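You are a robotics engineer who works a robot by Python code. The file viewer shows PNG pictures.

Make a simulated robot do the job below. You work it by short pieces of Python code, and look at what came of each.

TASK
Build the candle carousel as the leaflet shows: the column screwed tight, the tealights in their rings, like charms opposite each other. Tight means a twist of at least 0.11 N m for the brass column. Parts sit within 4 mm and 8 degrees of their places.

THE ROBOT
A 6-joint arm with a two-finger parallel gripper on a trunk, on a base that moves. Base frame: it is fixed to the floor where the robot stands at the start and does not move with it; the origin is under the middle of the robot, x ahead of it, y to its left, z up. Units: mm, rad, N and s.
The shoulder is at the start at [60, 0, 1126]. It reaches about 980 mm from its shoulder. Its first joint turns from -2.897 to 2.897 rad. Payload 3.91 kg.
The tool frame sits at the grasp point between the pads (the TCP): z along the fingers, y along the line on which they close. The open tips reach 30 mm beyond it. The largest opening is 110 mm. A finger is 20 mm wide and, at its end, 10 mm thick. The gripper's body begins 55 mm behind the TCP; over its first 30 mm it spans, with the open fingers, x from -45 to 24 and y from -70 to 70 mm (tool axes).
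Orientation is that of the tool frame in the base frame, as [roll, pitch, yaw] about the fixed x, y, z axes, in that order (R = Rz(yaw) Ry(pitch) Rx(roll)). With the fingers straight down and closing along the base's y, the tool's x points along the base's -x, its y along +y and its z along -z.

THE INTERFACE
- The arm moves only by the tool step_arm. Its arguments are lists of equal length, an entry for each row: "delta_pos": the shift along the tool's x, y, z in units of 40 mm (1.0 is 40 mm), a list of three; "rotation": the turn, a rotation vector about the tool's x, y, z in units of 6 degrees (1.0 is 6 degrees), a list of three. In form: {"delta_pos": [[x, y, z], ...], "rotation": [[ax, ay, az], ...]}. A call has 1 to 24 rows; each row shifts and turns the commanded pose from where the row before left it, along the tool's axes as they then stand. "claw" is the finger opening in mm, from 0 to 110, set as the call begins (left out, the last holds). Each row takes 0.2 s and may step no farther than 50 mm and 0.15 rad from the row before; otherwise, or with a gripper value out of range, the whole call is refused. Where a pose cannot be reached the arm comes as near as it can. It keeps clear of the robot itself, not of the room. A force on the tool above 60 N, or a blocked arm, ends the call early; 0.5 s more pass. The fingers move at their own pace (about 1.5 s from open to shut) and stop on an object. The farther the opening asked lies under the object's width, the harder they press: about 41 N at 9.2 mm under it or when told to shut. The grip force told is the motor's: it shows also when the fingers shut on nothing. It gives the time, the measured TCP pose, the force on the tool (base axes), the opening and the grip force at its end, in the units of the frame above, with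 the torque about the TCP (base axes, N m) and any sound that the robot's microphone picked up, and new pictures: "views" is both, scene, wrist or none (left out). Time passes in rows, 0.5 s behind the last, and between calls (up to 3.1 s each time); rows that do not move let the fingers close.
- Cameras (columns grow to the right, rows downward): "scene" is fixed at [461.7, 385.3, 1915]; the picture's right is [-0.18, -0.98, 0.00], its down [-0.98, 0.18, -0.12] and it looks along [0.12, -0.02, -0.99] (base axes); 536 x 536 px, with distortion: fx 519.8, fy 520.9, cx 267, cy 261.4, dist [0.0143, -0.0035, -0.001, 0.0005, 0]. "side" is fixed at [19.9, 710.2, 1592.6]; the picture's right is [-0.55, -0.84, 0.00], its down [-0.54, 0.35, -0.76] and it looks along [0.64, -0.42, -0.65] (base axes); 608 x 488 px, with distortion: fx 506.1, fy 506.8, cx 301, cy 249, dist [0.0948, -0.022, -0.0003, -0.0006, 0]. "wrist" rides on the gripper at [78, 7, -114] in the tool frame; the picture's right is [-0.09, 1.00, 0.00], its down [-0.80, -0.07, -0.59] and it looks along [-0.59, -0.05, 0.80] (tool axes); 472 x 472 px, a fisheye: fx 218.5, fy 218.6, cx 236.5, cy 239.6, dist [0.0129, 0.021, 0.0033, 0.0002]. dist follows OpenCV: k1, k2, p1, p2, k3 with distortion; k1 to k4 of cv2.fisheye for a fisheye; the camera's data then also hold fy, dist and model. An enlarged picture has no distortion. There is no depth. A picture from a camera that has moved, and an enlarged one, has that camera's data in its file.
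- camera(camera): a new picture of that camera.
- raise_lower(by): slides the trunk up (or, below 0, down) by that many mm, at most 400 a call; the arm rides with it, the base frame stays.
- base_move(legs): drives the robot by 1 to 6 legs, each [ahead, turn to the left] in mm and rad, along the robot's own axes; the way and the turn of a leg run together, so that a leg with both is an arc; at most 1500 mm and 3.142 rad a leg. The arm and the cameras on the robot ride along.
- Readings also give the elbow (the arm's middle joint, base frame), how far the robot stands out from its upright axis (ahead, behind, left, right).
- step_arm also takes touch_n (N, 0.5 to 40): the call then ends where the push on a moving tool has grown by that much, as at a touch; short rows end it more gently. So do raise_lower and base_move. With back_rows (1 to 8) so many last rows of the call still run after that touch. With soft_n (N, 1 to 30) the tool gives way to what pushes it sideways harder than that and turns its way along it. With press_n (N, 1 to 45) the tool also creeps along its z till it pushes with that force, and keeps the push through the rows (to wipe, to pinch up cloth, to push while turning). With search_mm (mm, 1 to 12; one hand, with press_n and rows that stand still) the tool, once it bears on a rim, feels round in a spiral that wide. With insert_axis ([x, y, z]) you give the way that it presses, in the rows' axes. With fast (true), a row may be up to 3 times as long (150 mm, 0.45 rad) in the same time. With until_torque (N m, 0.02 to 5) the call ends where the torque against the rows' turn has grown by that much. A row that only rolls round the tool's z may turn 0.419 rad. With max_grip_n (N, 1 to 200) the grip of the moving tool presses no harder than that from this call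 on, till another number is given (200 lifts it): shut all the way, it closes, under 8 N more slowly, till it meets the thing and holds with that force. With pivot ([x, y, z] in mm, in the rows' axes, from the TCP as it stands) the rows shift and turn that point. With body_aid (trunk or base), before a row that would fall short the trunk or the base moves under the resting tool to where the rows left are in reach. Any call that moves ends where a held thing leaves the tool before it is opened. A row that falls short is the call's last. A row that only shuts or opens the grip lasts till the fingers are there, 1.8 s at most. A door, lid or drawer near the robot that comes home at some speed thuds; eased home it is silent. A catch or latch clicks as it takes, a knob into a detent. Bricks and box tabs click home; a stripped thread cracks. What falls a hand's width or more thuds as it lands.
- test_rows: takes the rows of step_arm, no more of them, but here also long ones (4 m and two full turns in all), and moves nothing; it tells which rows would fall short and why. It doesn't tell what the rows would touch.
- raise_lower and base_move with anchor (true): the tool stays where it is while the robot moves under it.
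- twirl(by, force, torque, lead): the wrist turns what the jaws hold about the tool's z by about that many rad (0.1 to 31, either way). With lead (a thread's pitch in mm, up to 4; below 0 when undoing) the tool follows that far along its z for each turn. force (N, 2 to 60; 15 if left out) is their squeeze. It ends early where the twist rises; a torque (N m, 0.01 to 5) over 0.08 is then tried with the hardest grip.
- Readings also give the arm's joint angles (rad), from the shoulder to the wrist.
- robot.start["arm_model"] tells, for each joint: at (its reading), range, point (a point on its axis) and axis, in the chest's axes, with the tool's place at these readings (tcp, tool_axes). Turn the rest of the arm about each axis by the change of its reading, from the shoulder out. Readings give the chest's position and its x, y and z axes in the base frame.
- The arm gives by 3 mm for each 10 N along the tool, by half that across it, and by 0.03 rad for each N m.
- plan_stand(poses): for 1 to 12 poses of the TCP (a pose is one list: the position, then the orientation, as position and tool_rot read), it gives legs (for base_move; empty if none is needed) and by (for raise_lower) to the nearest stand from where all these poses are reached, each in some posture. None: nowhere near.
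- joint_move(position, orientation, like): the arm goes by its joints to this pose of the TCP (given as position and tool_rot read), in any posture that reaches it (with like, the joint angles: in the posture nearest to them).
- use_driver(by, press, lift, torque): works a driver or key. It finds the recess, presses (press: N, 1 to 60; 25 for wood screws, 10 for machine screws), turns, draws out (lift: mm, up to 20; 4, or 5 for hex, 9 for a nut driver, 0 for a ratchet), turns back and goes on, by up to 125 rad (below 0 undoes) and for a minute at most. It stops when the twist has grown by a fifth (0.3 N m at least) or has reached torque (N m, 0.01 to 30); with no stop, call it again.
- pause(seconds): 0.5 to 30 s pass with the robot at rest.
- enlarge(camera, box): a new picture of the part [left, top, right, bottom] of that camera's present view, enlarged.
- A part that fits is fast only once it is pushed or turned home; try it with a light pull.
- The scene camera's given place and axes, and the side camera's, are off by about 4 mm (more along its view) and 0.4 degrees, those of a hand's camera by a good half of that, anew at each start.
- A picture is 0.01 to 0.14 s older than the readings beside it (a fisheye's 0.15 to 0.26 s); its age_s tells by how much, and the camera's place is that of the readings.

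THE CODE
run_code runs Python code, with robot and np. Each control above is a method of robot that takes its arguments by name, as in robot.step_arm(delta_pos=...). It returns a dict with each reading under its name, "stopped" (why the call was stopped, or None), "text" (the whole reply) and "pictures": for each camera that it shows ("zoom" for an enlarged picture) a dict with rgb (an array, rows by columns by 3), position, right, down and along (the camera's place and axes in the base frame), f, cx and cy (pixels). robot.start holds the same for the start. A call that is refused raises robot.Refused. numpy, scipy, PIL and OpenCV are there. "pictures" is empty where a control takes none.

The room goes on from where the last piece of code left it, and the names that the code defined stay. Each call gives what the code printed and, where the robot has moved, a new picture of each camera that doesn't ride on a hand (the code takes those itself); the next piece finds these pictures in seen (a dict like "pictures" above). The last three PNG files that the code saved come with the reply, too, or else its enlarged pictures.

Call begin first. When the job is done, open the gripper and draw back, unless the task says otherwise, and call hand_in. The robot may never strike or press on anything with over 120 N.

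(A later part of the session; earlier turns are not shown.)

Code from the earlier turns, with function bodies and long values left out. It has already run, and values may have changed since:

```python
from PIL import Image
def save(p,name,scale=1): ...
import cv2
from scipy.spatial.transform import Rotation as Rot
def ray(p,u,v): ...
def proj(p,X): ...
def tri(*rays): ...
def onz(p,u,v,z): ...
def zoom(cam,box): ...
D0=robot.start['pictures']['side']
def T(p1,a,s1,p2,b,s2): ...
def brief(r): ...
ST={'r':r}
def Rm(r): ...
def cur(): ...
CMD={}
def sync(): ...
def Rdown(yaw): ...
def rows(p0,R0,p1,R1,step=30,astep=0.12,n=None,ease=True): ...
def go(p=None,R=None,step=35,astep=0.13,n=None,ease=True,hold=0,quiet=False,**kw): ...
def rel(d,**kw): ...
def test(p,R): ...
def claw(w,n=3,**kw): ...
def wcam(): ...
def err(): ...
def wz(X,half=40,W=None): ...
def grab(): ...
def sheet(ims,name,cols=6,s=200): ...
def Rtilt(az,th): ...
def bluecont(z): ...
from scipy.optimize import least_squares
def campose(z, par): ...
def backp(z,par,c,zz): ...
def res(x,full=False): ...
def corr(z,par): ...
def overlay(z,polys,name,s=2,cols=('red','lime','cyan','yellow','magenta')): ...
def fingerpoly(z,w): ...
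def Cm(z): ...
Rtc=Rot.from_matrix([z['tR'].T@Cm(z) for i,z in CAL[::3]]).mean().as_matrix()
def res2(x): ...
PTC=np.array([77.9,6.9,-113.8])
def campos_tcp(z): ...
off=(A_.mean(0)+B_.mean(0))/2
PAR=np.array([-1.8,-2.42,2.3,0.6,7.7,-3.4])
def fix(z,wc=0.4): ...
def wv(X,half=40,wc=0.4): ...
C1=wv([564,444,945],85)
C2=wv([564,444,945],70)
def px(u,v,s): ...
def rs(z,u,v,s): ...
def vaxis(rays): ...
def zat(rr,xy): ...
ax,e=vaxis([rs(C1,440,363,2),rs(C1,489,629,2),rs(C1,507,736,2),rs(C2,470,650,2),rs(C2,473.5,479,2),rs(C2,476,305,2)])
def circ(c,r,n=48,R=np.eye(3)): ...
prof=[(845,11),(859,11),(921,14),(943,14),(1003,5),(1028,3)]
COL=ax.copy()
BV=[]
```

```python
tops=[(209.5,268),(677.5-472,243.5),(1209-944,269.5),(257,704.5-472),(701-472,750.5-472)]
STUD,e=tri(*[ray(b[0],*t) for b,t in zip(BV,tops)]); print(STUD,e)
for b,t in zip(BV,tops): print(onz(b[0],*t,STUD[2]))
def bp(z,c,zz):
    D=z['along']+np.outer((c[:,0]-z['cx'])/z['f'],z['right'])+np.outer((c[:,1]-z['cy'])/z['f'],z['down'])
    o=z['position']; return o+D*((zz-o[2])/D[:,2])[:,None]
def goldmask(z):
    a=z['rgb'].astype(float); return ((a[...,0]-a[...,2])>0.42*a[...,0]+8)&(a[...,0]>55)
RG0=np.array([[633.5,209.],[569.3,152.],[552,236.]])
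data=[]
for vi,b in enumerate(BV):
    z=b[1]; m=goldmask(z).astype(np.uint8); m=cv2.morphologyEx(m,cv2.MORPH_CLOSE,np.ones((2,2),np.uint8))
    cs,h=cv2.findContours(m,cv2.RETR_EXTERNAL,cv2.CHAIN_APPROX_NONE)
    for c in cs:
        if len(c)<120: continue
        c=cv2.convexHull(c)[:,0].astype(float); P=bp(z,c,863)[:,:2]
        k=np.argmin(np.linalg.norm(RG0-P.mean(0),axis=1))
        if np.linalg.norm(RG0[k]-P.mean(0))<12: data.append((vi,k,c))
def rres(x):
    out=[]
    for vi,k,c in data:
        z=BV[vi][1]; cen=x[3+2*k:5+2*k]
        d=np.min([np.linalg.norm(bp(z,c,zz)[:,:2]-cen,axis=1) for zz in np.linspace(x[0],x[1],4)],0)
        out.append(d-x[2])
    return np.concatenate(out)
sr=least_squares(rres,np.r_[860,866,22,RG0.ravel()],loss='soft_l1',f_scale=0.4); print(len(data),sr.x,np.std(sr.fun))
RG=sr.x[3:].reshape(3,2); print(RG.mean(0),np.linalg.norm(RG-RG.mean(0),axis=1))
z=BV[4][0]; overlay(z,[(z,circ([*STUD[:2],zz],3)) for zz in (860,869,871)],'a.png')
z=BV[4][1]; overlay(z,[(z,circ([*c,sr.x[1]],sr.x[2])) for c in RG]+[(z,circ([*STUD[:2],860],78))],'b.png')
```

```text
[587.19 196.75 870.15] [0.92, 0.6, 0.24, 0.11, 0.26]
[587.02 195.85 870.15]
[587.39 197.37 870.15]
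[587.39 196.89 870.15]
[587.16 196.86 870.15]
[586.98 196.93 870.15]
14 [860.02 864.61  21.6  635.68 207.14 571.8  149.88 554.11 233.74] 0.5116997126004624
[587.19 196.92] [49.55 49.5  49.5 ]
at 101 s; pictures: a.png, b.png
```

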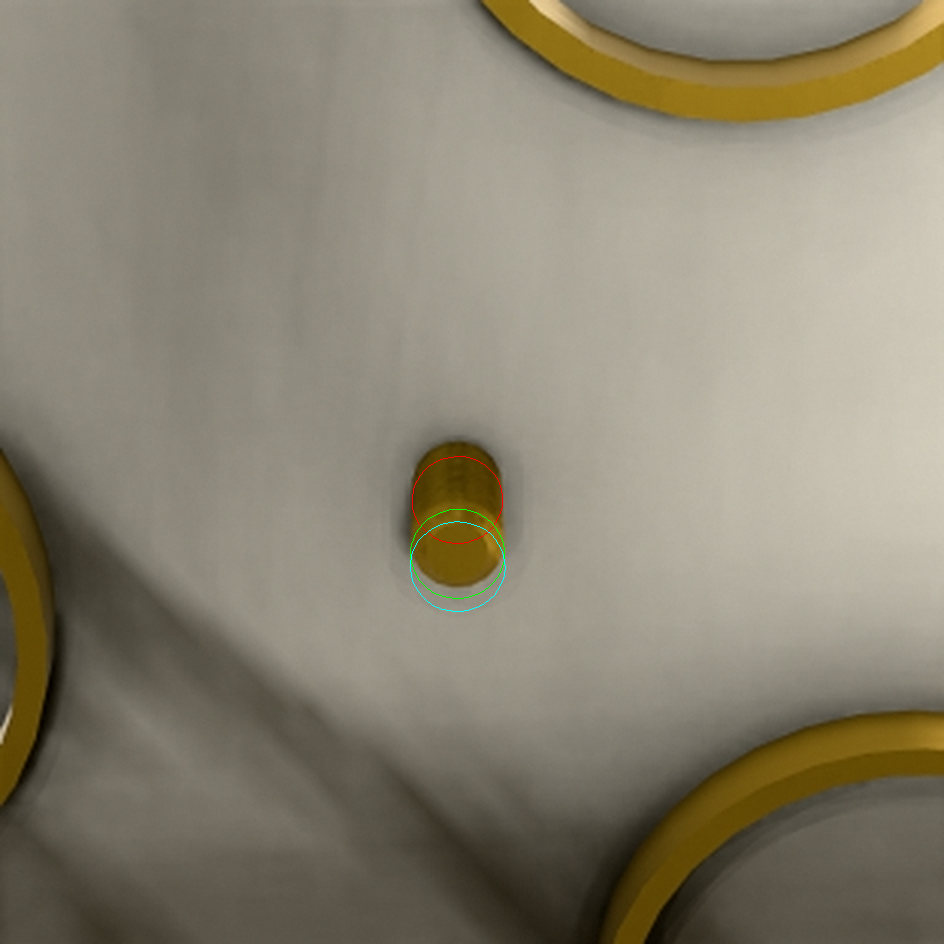

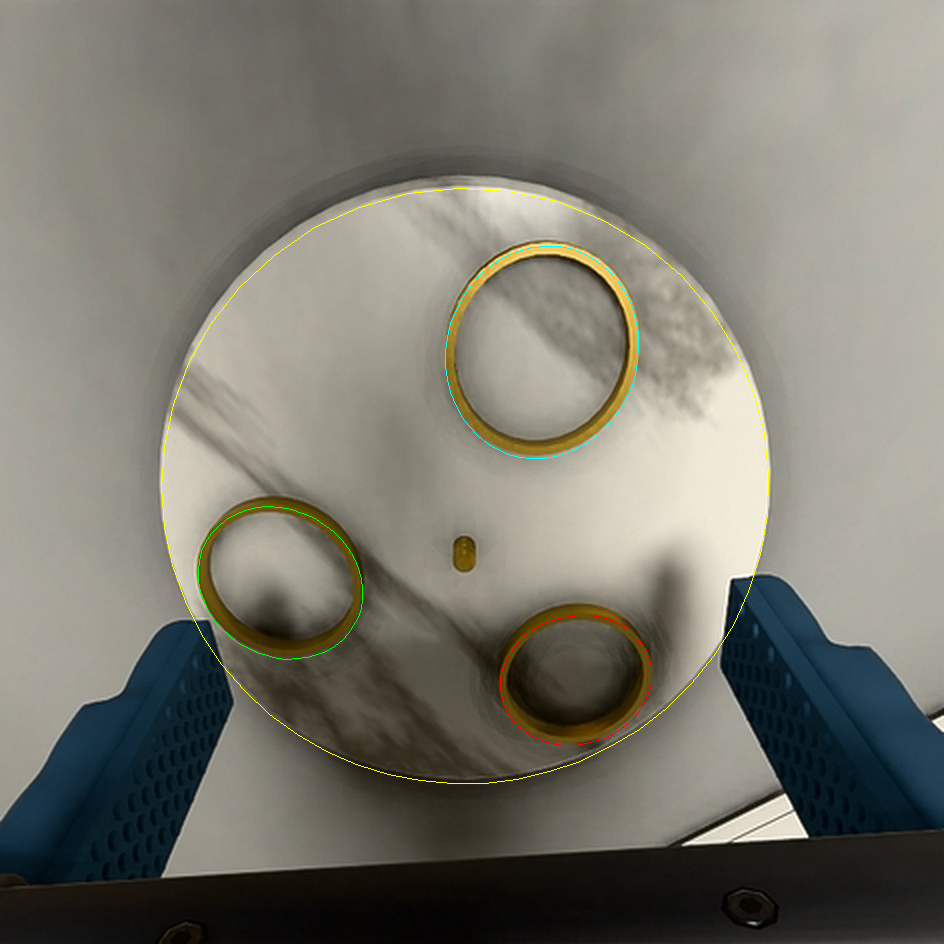

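```python
STUD=np.array([587.2,196.9,870.15])
go([584,200,1095],Rdown(0.0),quiet=True)
go([*COL,1095],Rdown(0.0),claw=36,hold=1)
go([*COL,1030],hold=2,step=20)
z1=wv([*COL,990],60); overlay(z1,[(z1,circ([*COL,zz],r)) for zz,r in prof[:5]]+[(z1,fingerpoly(z1,36))],'a.png')
print(err(), z1['tp'])
```

```text
t 105.6 stop None p [ 564.7  443.7 1094.3] rot [3.139, 0.003, 3.138] F [0.0, -0.6, 0.0] T [-0.04, -0.02, -0.04] op 36.2 ff 0.0
t 107.1 stop None p [ 563.4  442.8 1029.8] rot [3.139, 0.003, 3.138] F [0.3, -0.4, 0.6] T [0.02, -0.02, 0.01] op 36.2 ff 0.1
(array([-1.74, -1.57, -0.2 ]), array([ 2.59, -3.  , -3.59])) [ 564.42  443.63 1030.23]
at 107 s; pictures: scene, side, a.png
```

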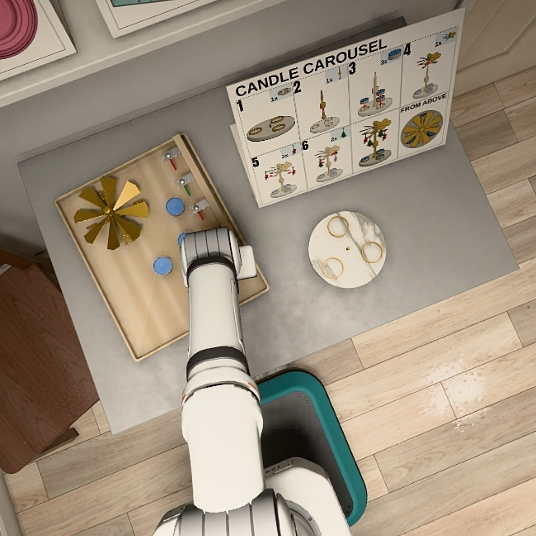

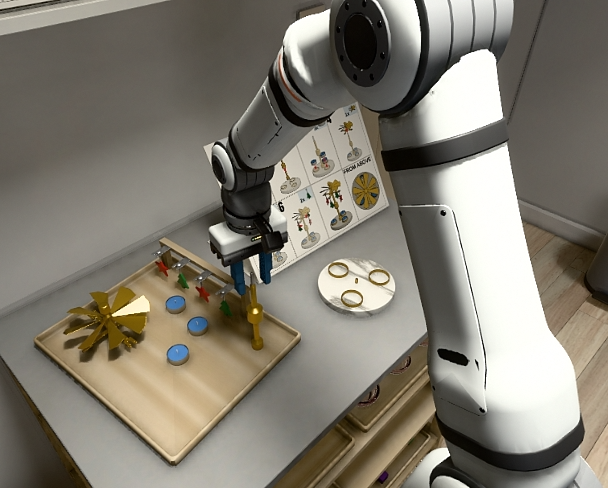

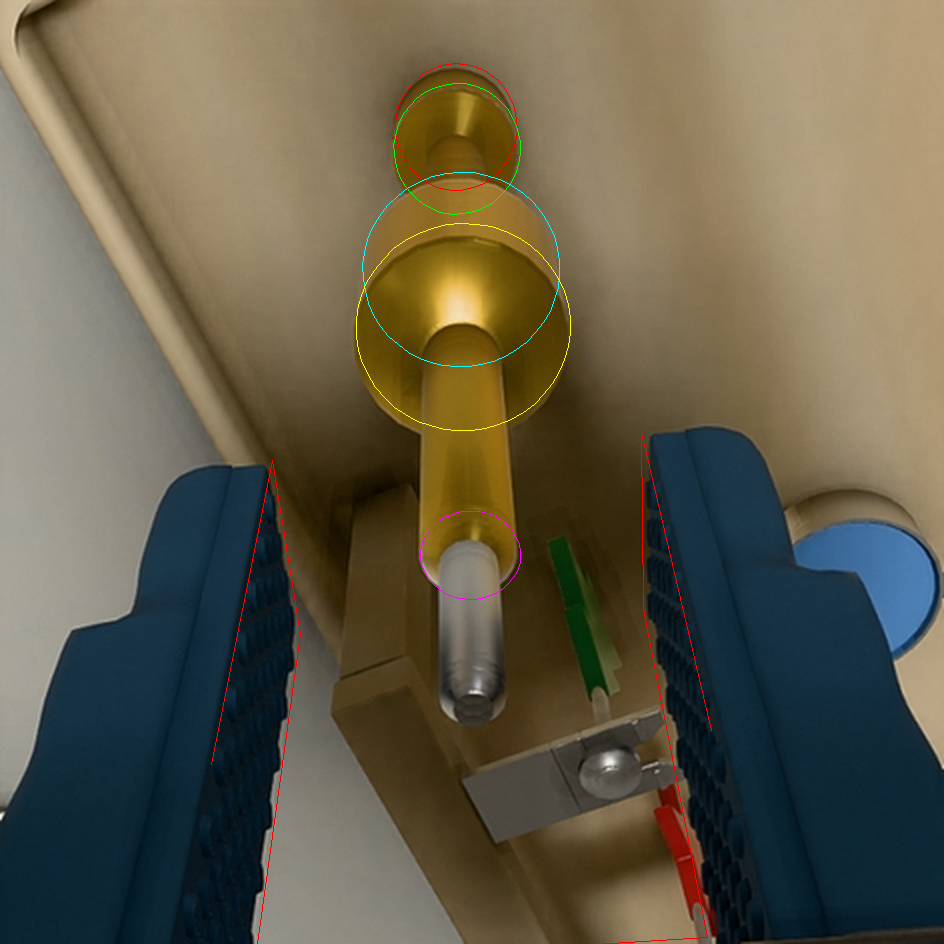

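```python
def est(wc=0.4):
    z=fix(wcam(),wc); CMD['p'],CMD['R']=z['tp'].copy(),z['tR'].copy()
def goto(p,R,wc=0.4,**kw):
    est(wc); kw.setdefault('hold',1); return go(p,R,**kw)
goto([*COL,983],Rdown(0.0),step=12,touch_n=4); print(err())
r=claw(18,n=2)
z1=wv([*COL,950],60); overlay(z1,[(z1,circ([*COL,zz],r)) for zz,r in prof[:5]]+[(z1,fingerpoly(z1,18))],'a.png'); print(z1['tp'])
u,v=proj(D0,[*COL,965]); save(zoom('side',[u-50,v-45,u+50,v+45]),'b.png',1.4)
```

```text
t 109.5 stop None p [564.5 443.9 982.8] rot [-3.139, -0.001, -3.14] F [0.3, -0.3, -1.1] T [-0.02, 0.0, 0.01] op 36.2 ff 0.1
(array([-0.64, -0.47, -0.2 ]), array([-2.59,  1.  ,  1.59]))
t 110.5 stop None p [564.6 444.1 982.6] rot [-3.139, -0.001, -3.14] F [0.6, -0.6, 0.2] T [0.0, -0.01, 0.01] op 18.4 ff 0.0
[565.25 444.19 983.13]
at 111 s; pictures: scene, side, a.png, b.png
```

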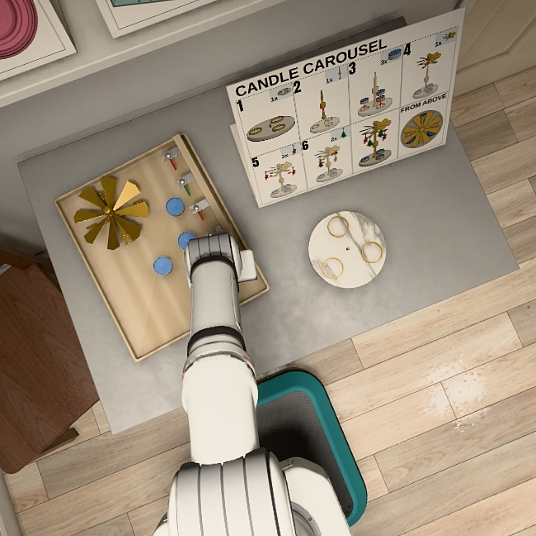

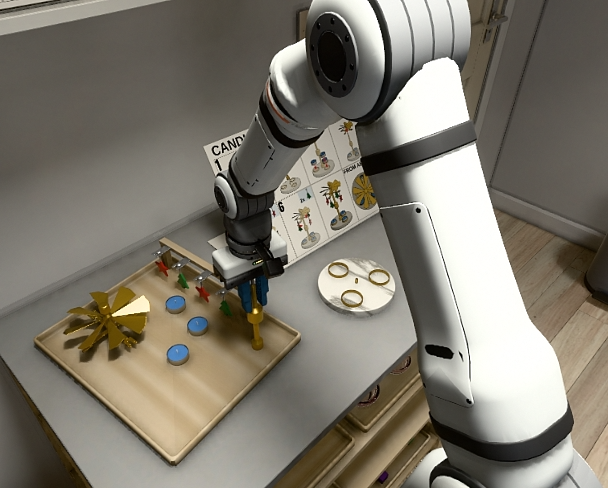

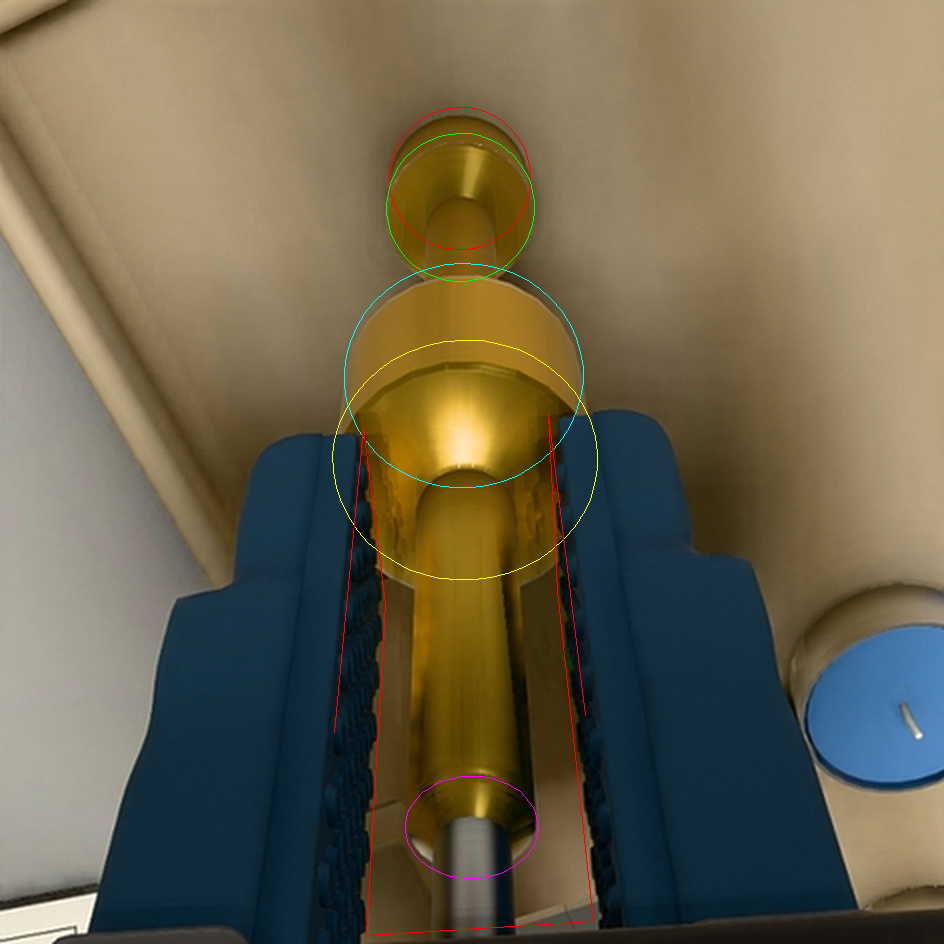

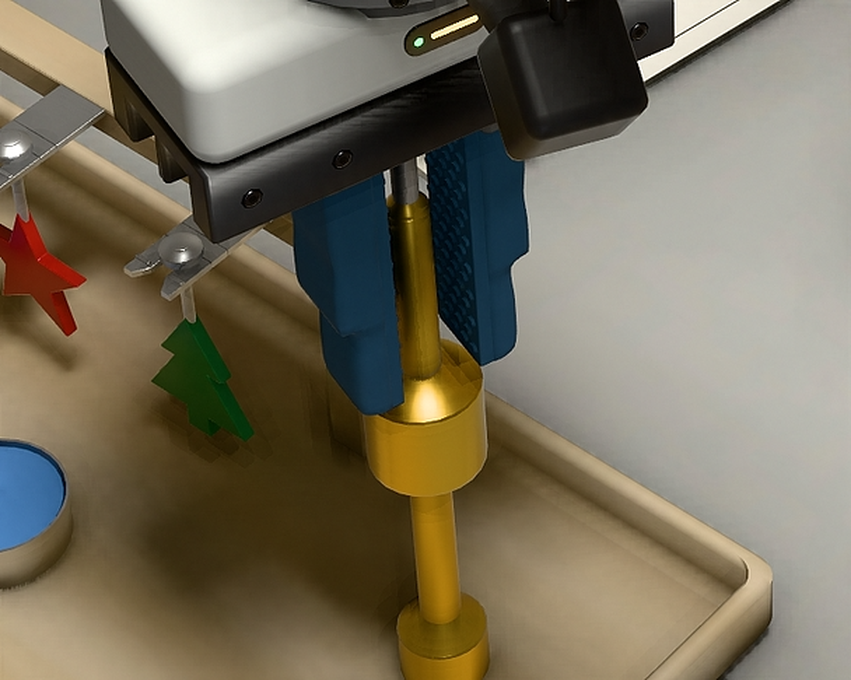

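```python
rel([0.4,0,0],hold=1,quiet=True)
r=claw(0,n=6,max_grip_n=20)
r=claw(0,n=3,max_grip_n=200)
ZG=CMD['p'][2]
rel([0,0,15],step=8,hold=3)
rel([0,0,50],step=20,hold=3)
z1=wv([*COL,950+65],60); overlay(z1,[(z1,circ(z1['tp']+z1['tR']@[0,0,ZG-zz],r)) for zz,r in prof[:5]],'a.png'); print(z1['tp'])
```

```text
t 113.0 stop None p [564.9 444.8 983.1] rot [-3.139, -0.003, -3.14] F [-0.2, 0.1, 0.0] T [-0.02, 0.01, 0.0] op 9.4 ff 23.5
t 113.7 stop None p [565.2 444.8 983.5] rot [-3.139, -0.003, -3.14] F [-0.5, 0.0, 0.2] T [0.0, 0.0, 0.01] op 9.2 ff 41.8
t 115.0 stop None p [565.3 443.7 997.7] rot [-3.139, -0.003, -3.14] F [0.2, -0.3, -0.5] T [0.0, -0.01, 0.01] op 9.2 ff 40.8
t 116.5 stop None p [ 566.6  443.  1046.8] rot [-3.139, -0.003, -3.14] F [0.1, -0.6, -1.5] T [0.02, 0.0, 0.01] op 9.2 ff 41.1
[ 566.38  443.74 1047.83]
at 117 s; pictures: scene, side, a.png
```

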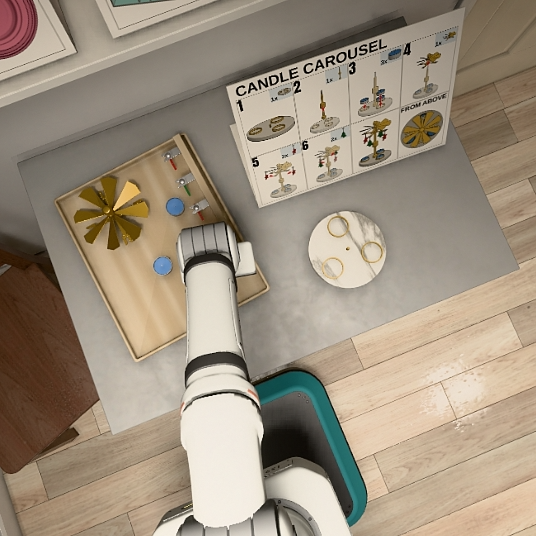

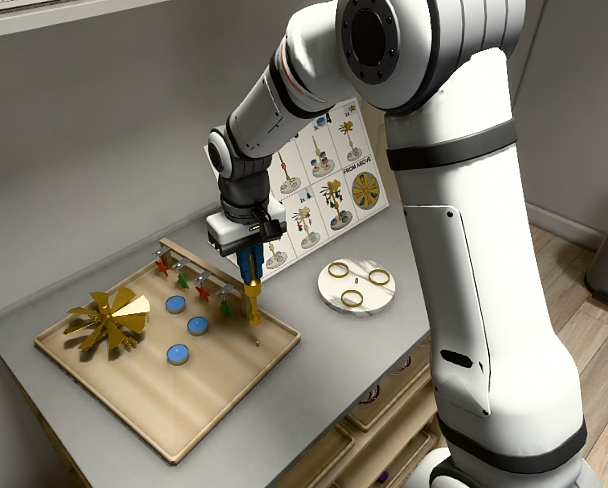

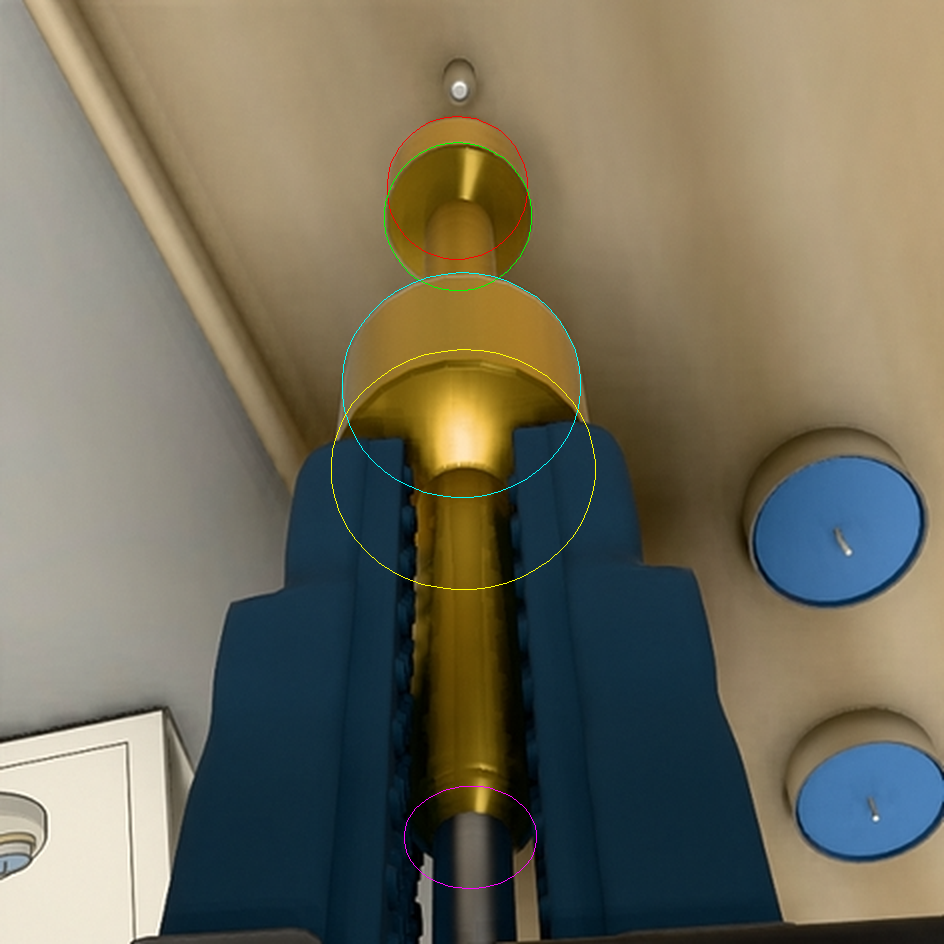

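```python
goto([*STUD[:2],1048],Rdown(0.0),step=30)
SV=[]
for yaw in (-2.3,-0.73,0.84,2.4):
    go([*STUD[:2],1020],Rdown(yaw),quiet=True)
    goto([*STUD[:2],1020],Rdown(yaw),hold=2)
    u,v=proj(D0,[584,199.6,897]); SV.append(zoom('side',[u-25,v-20,u+25,v+20]))
    print(ST['r']['joint angles'])
S=Image.new('RGB',(1216,976))
for i,z in enumerate(SV): S.paste(Image.fromarray(z['rgb']),((i%2)*608,(i//2)*488))
S.save('a.png')
z1=wv([*STUD[:2],890],35); overlay(z1,[(z1,circ([*STUD[:2],858],3)),(z1,circ([*STUD[:2],1020-138.5],11))],'b.png')
```

```text
t 119.5 stop None p [ 587.2  197.6 1047.3] rot [-3.139, -0.003, -3.14] F [0.3, 0.2, -1.5] T [-0.05, 0.03, -0.04] op 9.2 ff 41.2
t 126.2 stop None p [ 586.9  197.3 1020.9] rot [3.141, -0.007, 0.837] F [0.0, 0.6, -1.3] T [-0.03, -0.02, -0.01] op 9.2 ff 41.4
[0.668, 0.581, 0.0, 1.703, 0.009, 0.852, 1.847]
t 131.4 stop None p [ 588.6  197.4 1019.4] rot [-3.141, -0.007, 2.409] F [1.2, -0.8, -0.7] T [0.02, 0.0, 0.05] op 9.2 ff 40.6
[0.667, 0.588, 0.0, 1.695, 0.002, 0.864, 0.281]
t 136.2 stop None p [ 586.6  196.  1020. ] rot [3.139, 0.0, -2.297] F [0.4, 0.0, -0.9] T [0.0, 0.05, -0.02] op 9.2 ff 40.8
[0.668, 0.586, 0.0, 1.696, 0.002, 0.86, -1.3]
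t 140.9 stop None p [ 587.3  195.9 1019.6] rot [-3.139, 0.0, -0.737] F [0.2, 0.6, -0.9] T [-0.01, -0.01, 0.02] op 9.2 ff 41.2
[0.668, 0.585, 0.0, 1.7, 0.003, 0.857, -2.861]
at 141 s; pictures: scene, side, a.png, b.png
```

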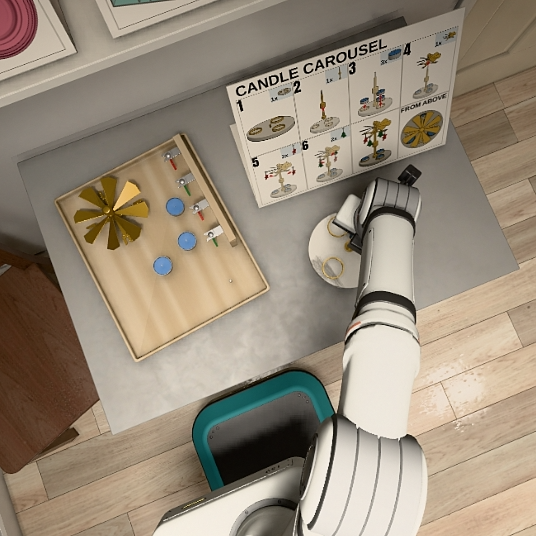

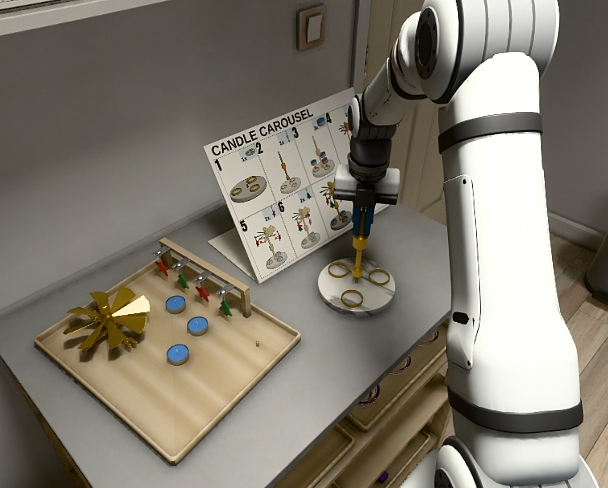

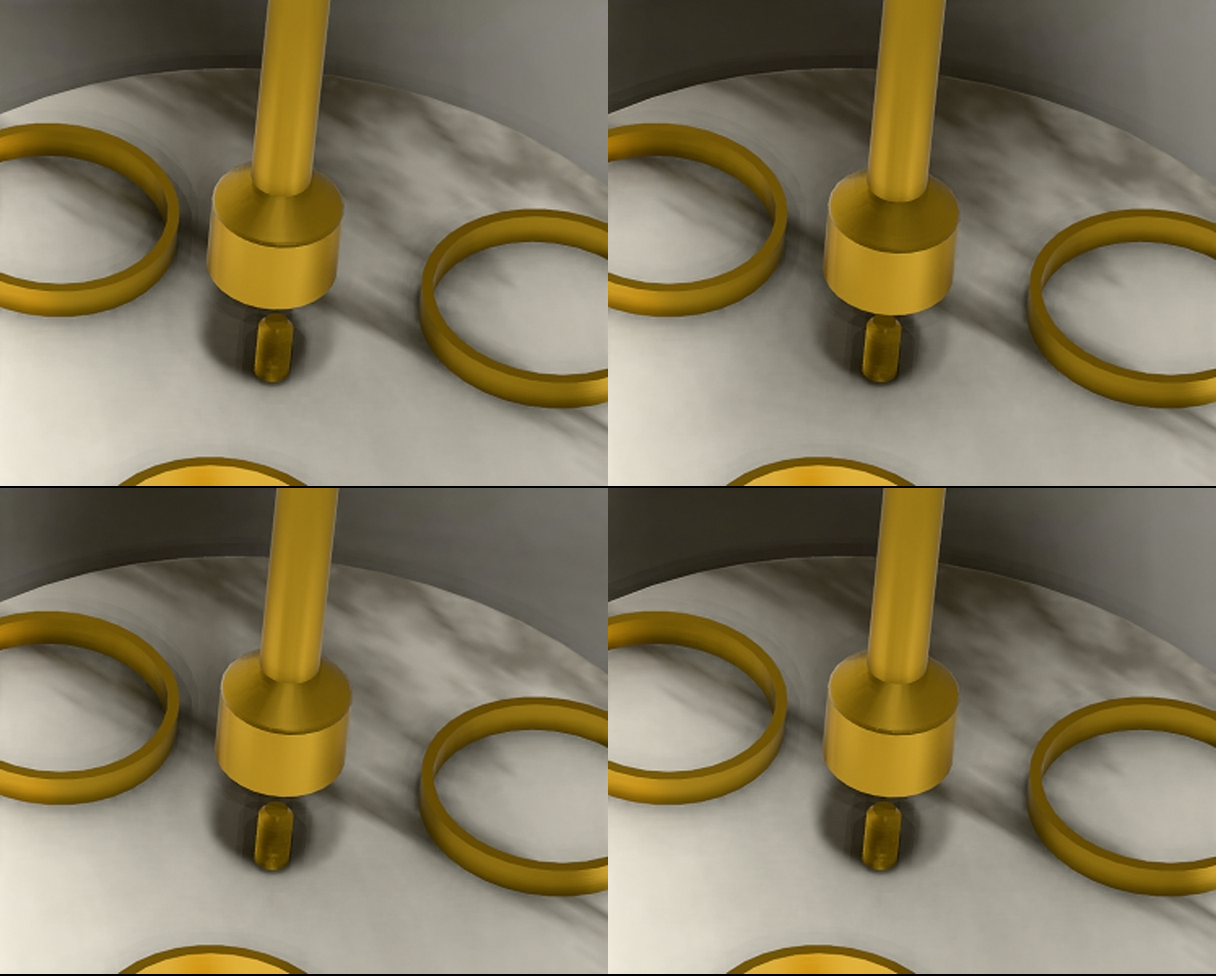

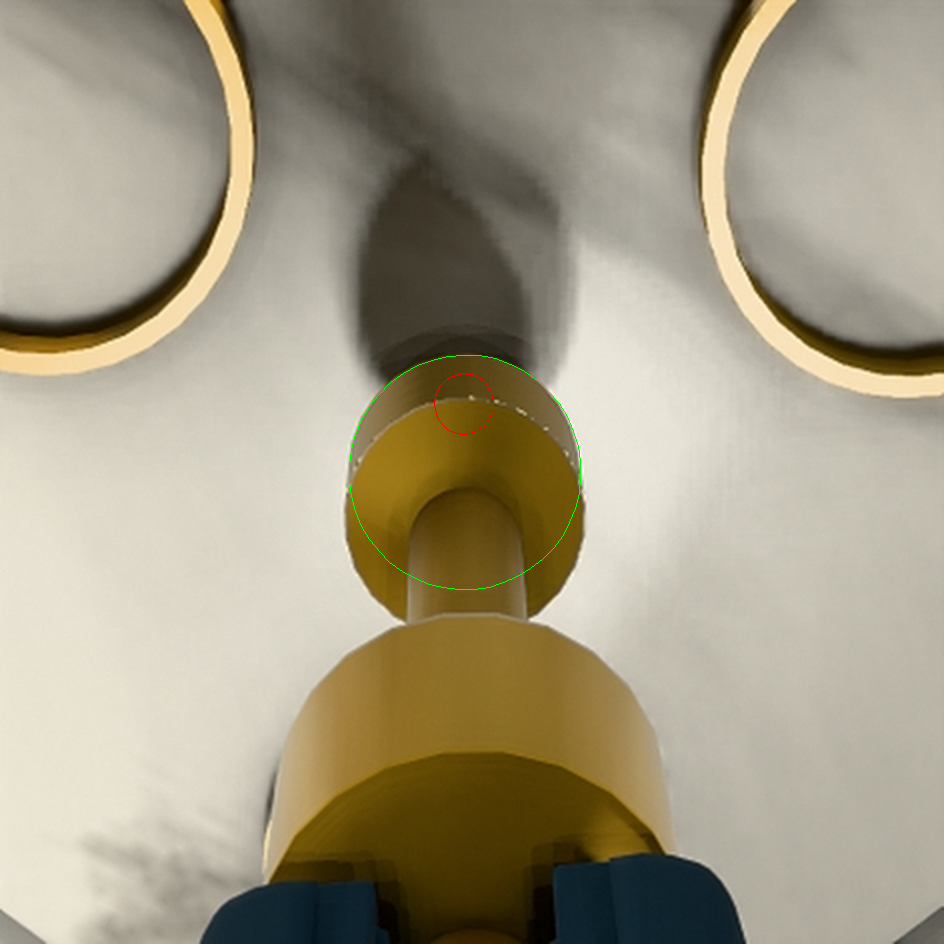

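```python
go([*STUD[:2],1012],hold=1,step=8)
r=go([*STUD[:2],996],n=20,ease=False,touch_n=3); print(r['text'])
u,v=proj(D0,[584,199.6,897]); save(zoom('side',[u-25,v-20,u+25,v+20]),'a.png',1.3)
```

```text
t 141.6 stop None p [ 589.3  195.4 1012.2] rot [-3.139, 0.0, -0.737] F [-0.3, -0.6, -1.5] T [-0.01, -0.04, 0.01] op 9.2 ff 40.7
t 145.5 stop stopped in row 17: the force on the tool changed by as much as was asked; the commanded pose now lies on the row's line, as far along as the tool got p [587.  197.3 999.9] rot [-3.14, -0.002, -0.737] F [-1.1, 1.2, -1.2] T [-0.06, -0.02, 0.01] op 9.2 ff 40.8
t: 145.5
position: [587.0, 197.3, 999.9]
tool_rot: [-3.14, -0.002, -0.737]
force: [-1.1, 1.2, -1.2]
torque: [-0.06, -0.02, 0.01]
opening: 9.2
finger_force: 40.8
joint angles: [0.667, 0.613, 0.0, 1.716, 0.0, 0.81, -2.857]
elbow: [323.5, 328.1, 1433.2]
joints allow a turn about the tool's z of: [5.76, 0.0]
trunk travel left (down, up): [-551.0, 59.0]
robot x, y, heading: [28.7, 425.5, 0.216]
stands out: [559.0, 260.0, 274.0, 437.0]
chest position: [27.9, 428.1, 1125.1]
chest axes: [[0.977, 0.2133, -0.0001], [-0.2133, 0.977, 0.0], [0.0001, 0.0, 1.0]]
stopped in row 17: the force on the tool changed by as much as was asked; the commanded pose now lies on the row's line, as far along as the tool got
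at 145 s; pictures: scene, side, a.png
```

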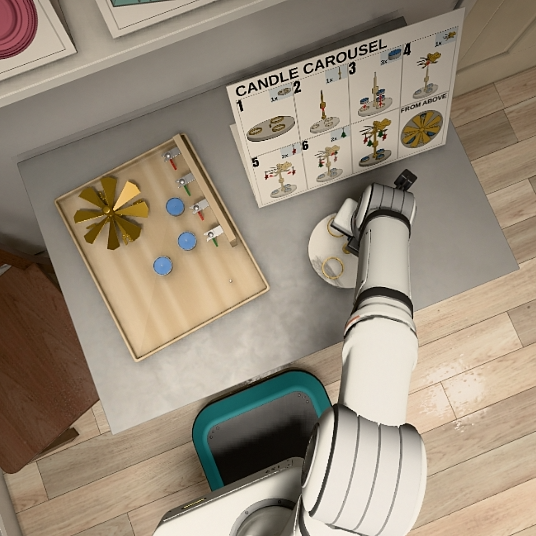

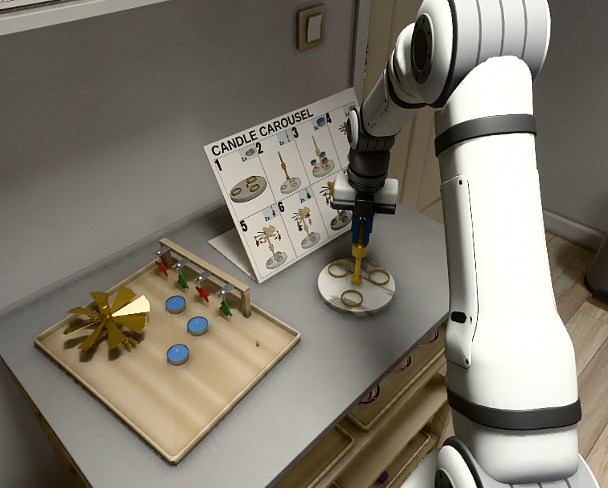

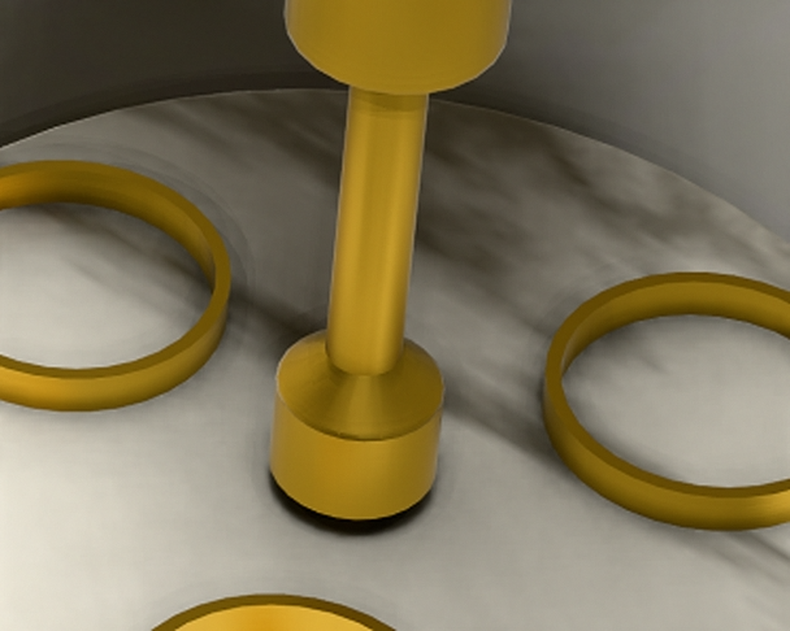

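```python
def turn(ang,n,**kw):
    r=robot.step_arm(delta_pos=[[0,0,0]]*n,rotation=[[0,0,ang/n/np.radians(6)]]*n,**kw); ST['r']=r; sync(); brief(r); print(r['text'].split('chest axes')[1].split('\n',1)[1:], r.get('sound'), r['joint angles'][-1]); return r
r=robot.step_arm(delta_pos=[[0,0,0]]*4,rotation=[[0,0,0]]*4,press_n=4); ST['r']=r; brief(r)
r=turn(2.8,16,press_n=4,until_torque=0.14)
u,v=proj(D0,[584,199.6,897]); save(zoom('side',[u-25,v-20,u+25,v+20]),'a.png',1.3)
```

```text
t 146.6 stop None p [587.1 197.3 999.9] rot [3.141, -0.002, -0.737] F [-4.3, 1.5, 2.2] T [-0.06, 0.04, -0.02] op 9.2 ff 41.3
t 150.2 stop None p [587.2 197.2 999.4] rot [-3.141, -0.004, 2.75] F [-2.6, 0.7, 1.6] T [0.05, 0.27, 0.02] op 9.2 ff 40.9
[] None -0.061
at 150 s; pictures: scene, side, a.png
```

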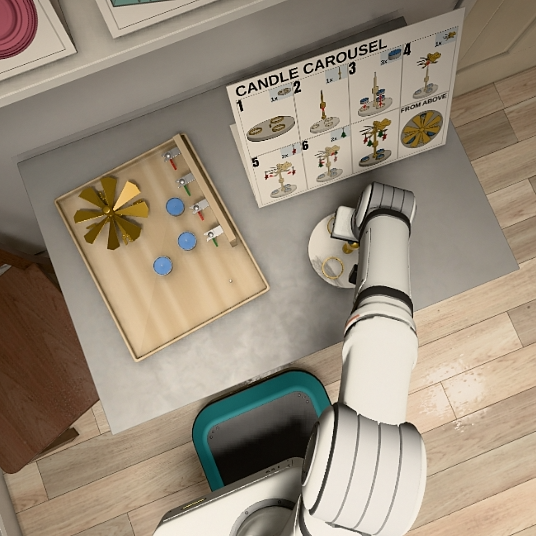

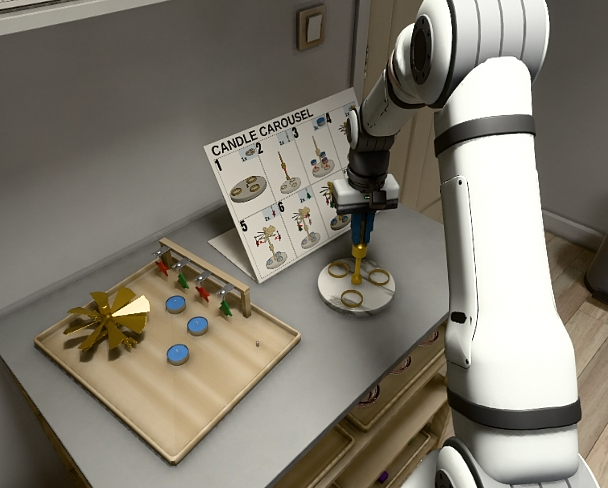

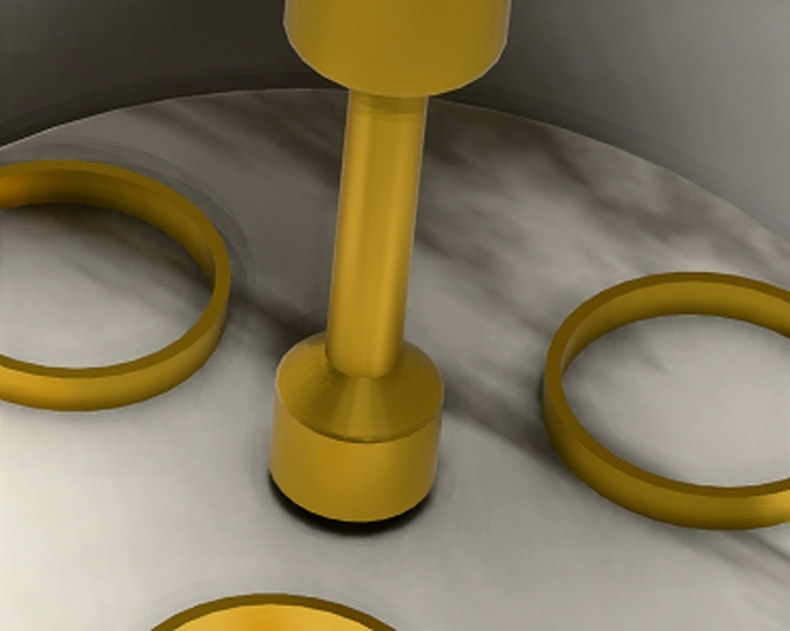

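```python
rel([-0.4,0.1,0],hold=2)
r=turn(2.8,16,press_n=4,until_torque=0.14)
r=robot.pause(seconds=1); brief(r)
u,v=proj(D0,[584,199.6,897]); save(zoom('side',[u-25,v-20,u+25,v+20]),'a.png',1.3)
```

```text
t 150.9 stop None p [587.1 197.3 999.4] rot [3.142, -0.004, 2.747] F [-0.1, 0.3, 2.2] T [0.08, 0.26, 0.03] op 9.2 ff 40.6
t 154.6 stop None p [587.3 195.  999.8] rot [3.14, 0.0, -0.056] F [-0.4, 0.2, 0.8] T [-0.03, -0.05, 0.03] op 9.2 ff 41.3
[] None 2.745
t 155.6 stop None p [587.3 195.  999.8] rot [3.14, 0.0, -0.056] F [0.4, -0.5, 0.5] T [-0.03, -0.01, 0.0] op 9.2 ff 40.6
at 156 s; pictures: scene, side, a.png
```

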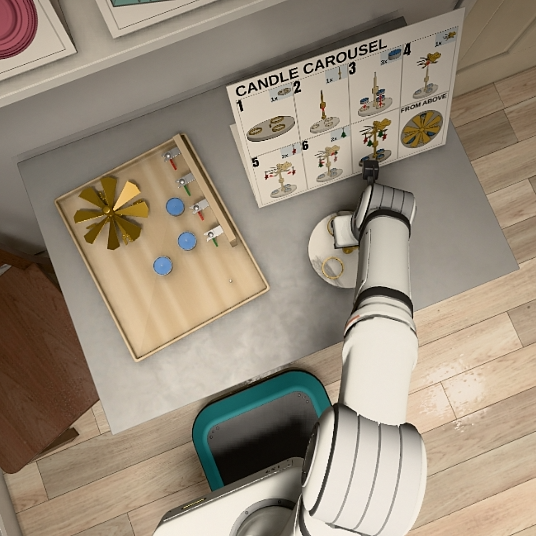

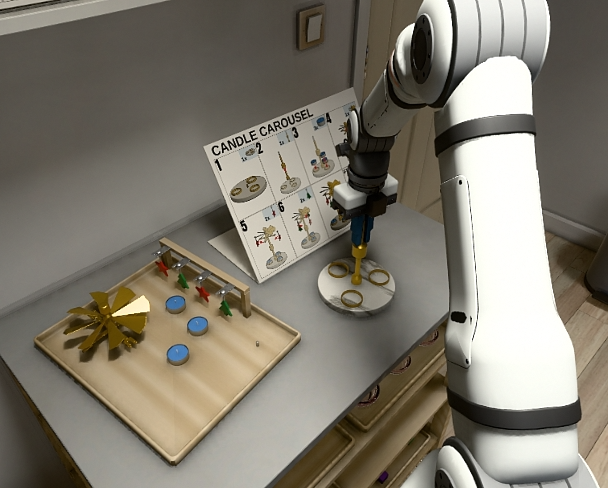

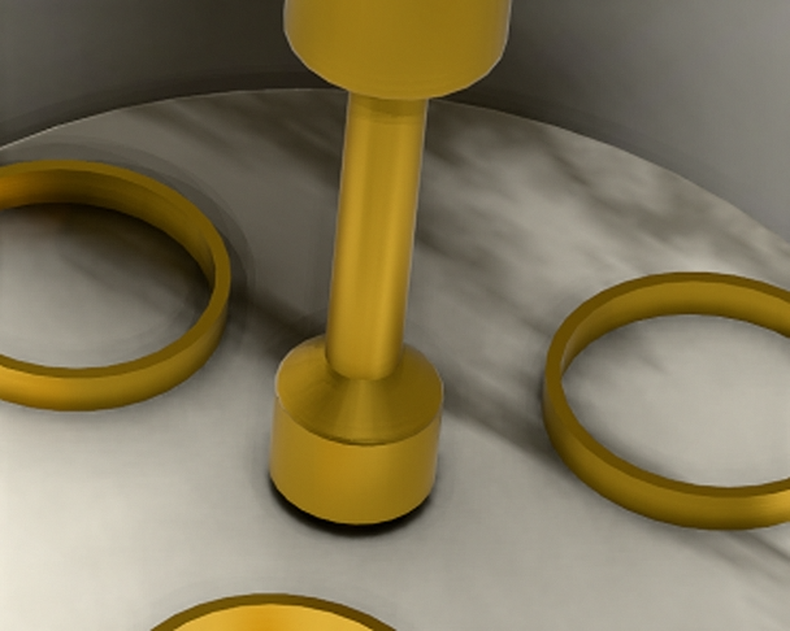

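```python
def regrip(back):
    claw(22,n=3)
    n=int(np.ceil(back/0.3))
    r=robot.step_arm(delta_pos=[[0,0,0]]*(n+1),rotation=[[0,0,-back/n/np.radians(6)]]*n+[[0,0,0]]); ST['r']=r; sync(); brief(r)
    claw(0,n=6,max_grip_n=15); claw(0,n=3,max_grip_n=200)
regrip(5.55)
r=turn(2.75,16,press_n=4,until_torque=0.14)
if not r['stopped']: r=turn(2.75,16,press_n=4,until_torque=0.14)
r=robot.pause(seconds=1); brief(r)
u,v=proj(D0,[584,199.6,897]); save(zoom('side',[u-25,v-20,u+25,v+20]),'a.png',1.3)
```

```text
t 156.8 stop None p [588.2 196.9 996.4] rot [3.14, 0.0, -0.056] F [-0.4, 0.2, -0.5] T [0.0, 0.01, -0.01] op 21.8 ff 0.1
t 161.1 stop None p [588.4 197.3 996.9] rot [-3.138, 0.001, -0.783] F [-0.8, 0.4, -0.2] T [0.0, 0.02, 0.01] op 21.8 ff 0.1
t 163.5 stop None p [587.5 197.2 997.3] rot [-3.141, -0.001, -0.792] F [-0.9, -0.7, -0.8] T [-0.06, 0.1, 0.05] op 9.7 ff 20.8
t 164.2 stop None p [587.5 197.2 997.3] rot [-3.141, -0.001, -0.787] F [-0.5, 0.0, 0.4] T [0.02, 0.03, 0.06] op 9.0 ff 40.6
t 167.9 stop None p [587.2 197.4 996.9] rot [3.141, 0.0, 2.74] F [-1.1, -0.2, 5.6] T [0.01, 0.04, 0.05] op 9.0 ff 41.2
[] None -0.047
t 171.6 stop None p [587.1 196.2 997.7] rot [-3.141, 0.001, -0.013] F [-0.9, 0.6, 5.2] T [0.03, 0.08, 0.04] op 9.0 ff 41.1
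[] None 2.702
t 172.6 stop None p [587.1 196.2 997.7] rot [-3.141, 0.001, -0.013] F [-0.6, -0.1, 5.4] T [0.01, 0.04, 0.04] op 9.0 ff 40.3
at 173 s; pictures: scene, side, a.png
```

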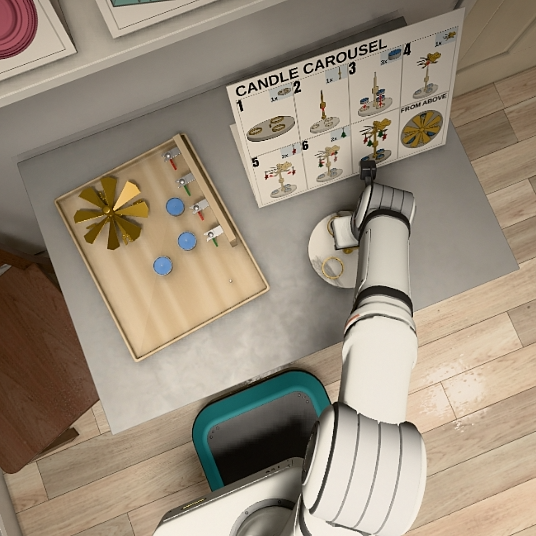

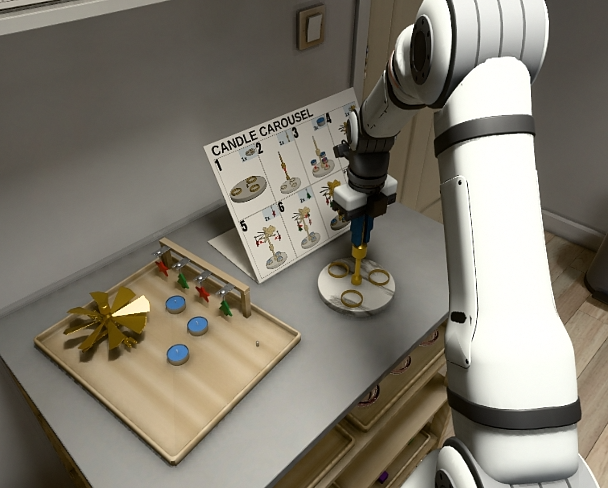

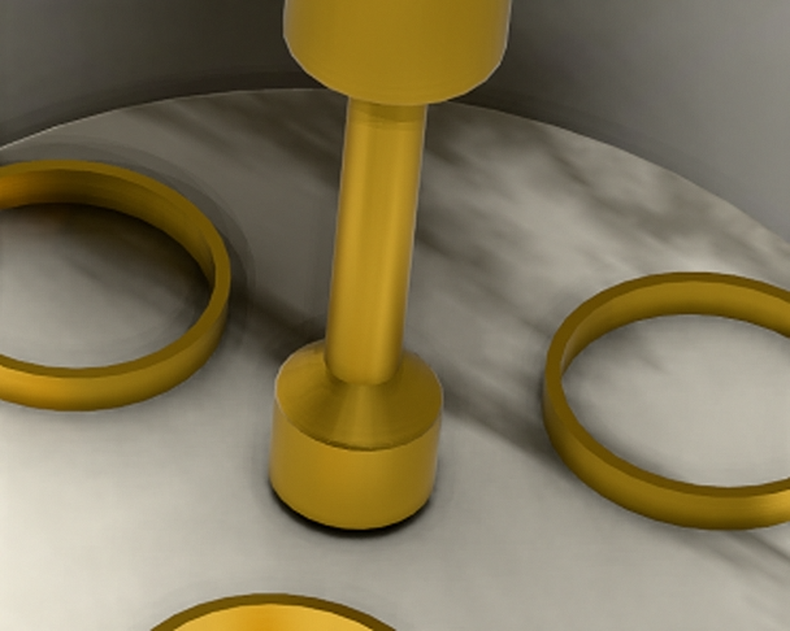

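```python
def regrip(back,up=1.5):
    claw(22,n=3); rel([0,0,up],quiet=True)
    n=int(np.ceil(back/0.3))
    r=robot.step_arm(delta_pos=[[0,0,0]]*(n+1),rotation=[[0,0,-back/n/np.radians(6)]]*n+[[0,0,0]]); ST['r']=r; sync(); brief(r)
    claw(0,n=6,max_grip_n=15); claw(0,n=3,max_grip_n=200)
regrip(5.5)
for k in range(3):
    r=turn(1.8,20,press_n=5,until_torque=0.12)
    if r['stopped']: break
r=robot.pause(seconds=1); brief(r)
u,v=proj(D0,[584,199.6,897]); save(zoom('side',[u-25,v-20,u+25,v+20]),'a.png',1.3)
```

```text
t 173.9 stop None p [587.2 196.2 997.5] rot [3.141, 0.0, -0.013] F [0.5, -0.2, 0.5] T [0.0, 0.0, -0.01] op 22.3 ff 0.1
t 178.5 stop None p [587.7 196.3 996.9] rot [-3.135, 0.002, -0.783] F [-0.6, 0.3, -0.1] T [-0.01, 0.02, -0.01] op 22.3 ff 0.0
t 180.9 stop None p [587.3 196.1 997.2] rot [-3.137, 0.001, -0.79] F [-0.9, -0.3, 0.7] T [-0.06, 0.07, 0.03] op 9.4 ff 19.7
t 181.6 stop None p [587.3 196.1 997.2] rot [-3.137, 0.001, -0.79] F [-0.5, -0.8, 0.8] T [-0.01, 0.02, 0.01] op 9.1 ff 41.0
t 186.0 stop None p [587.3 197.3 996.9] rot [-3.141, 0.002, -2.587] F [-0.7, -0.2, 4.6] T [0.02, 0.01, 0.01] op 9.1 ff 40.9
[] None -1.007
t 190.4 stop None p [587.4 197.6 996.7] rot [-3.141, 0.001, 1.896] F [-0.5, -0.2, 5.5] T [0.0, 0.04, 0.02] op 9.1 ff 40.8
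[] None 0.796
t 194.8 stop None p [587.7 197.4 996.4] rot [3.141, 0.003, 0.095] F [-1.2, 0.2, 5.0] T [0.04, 0.04, 0.03] op 9.1 ff 41.2
[] None 2.597
t 195.8 stop None p [587.6 197.4 996.4] rot [3.14, 0.003, 0.095] F [-0.4, 0.0, 4.8] T [0.07, 0.08, 0.04] op 9.1 ff 40.5
at 196 s; pictures: scene, side, a.png
```

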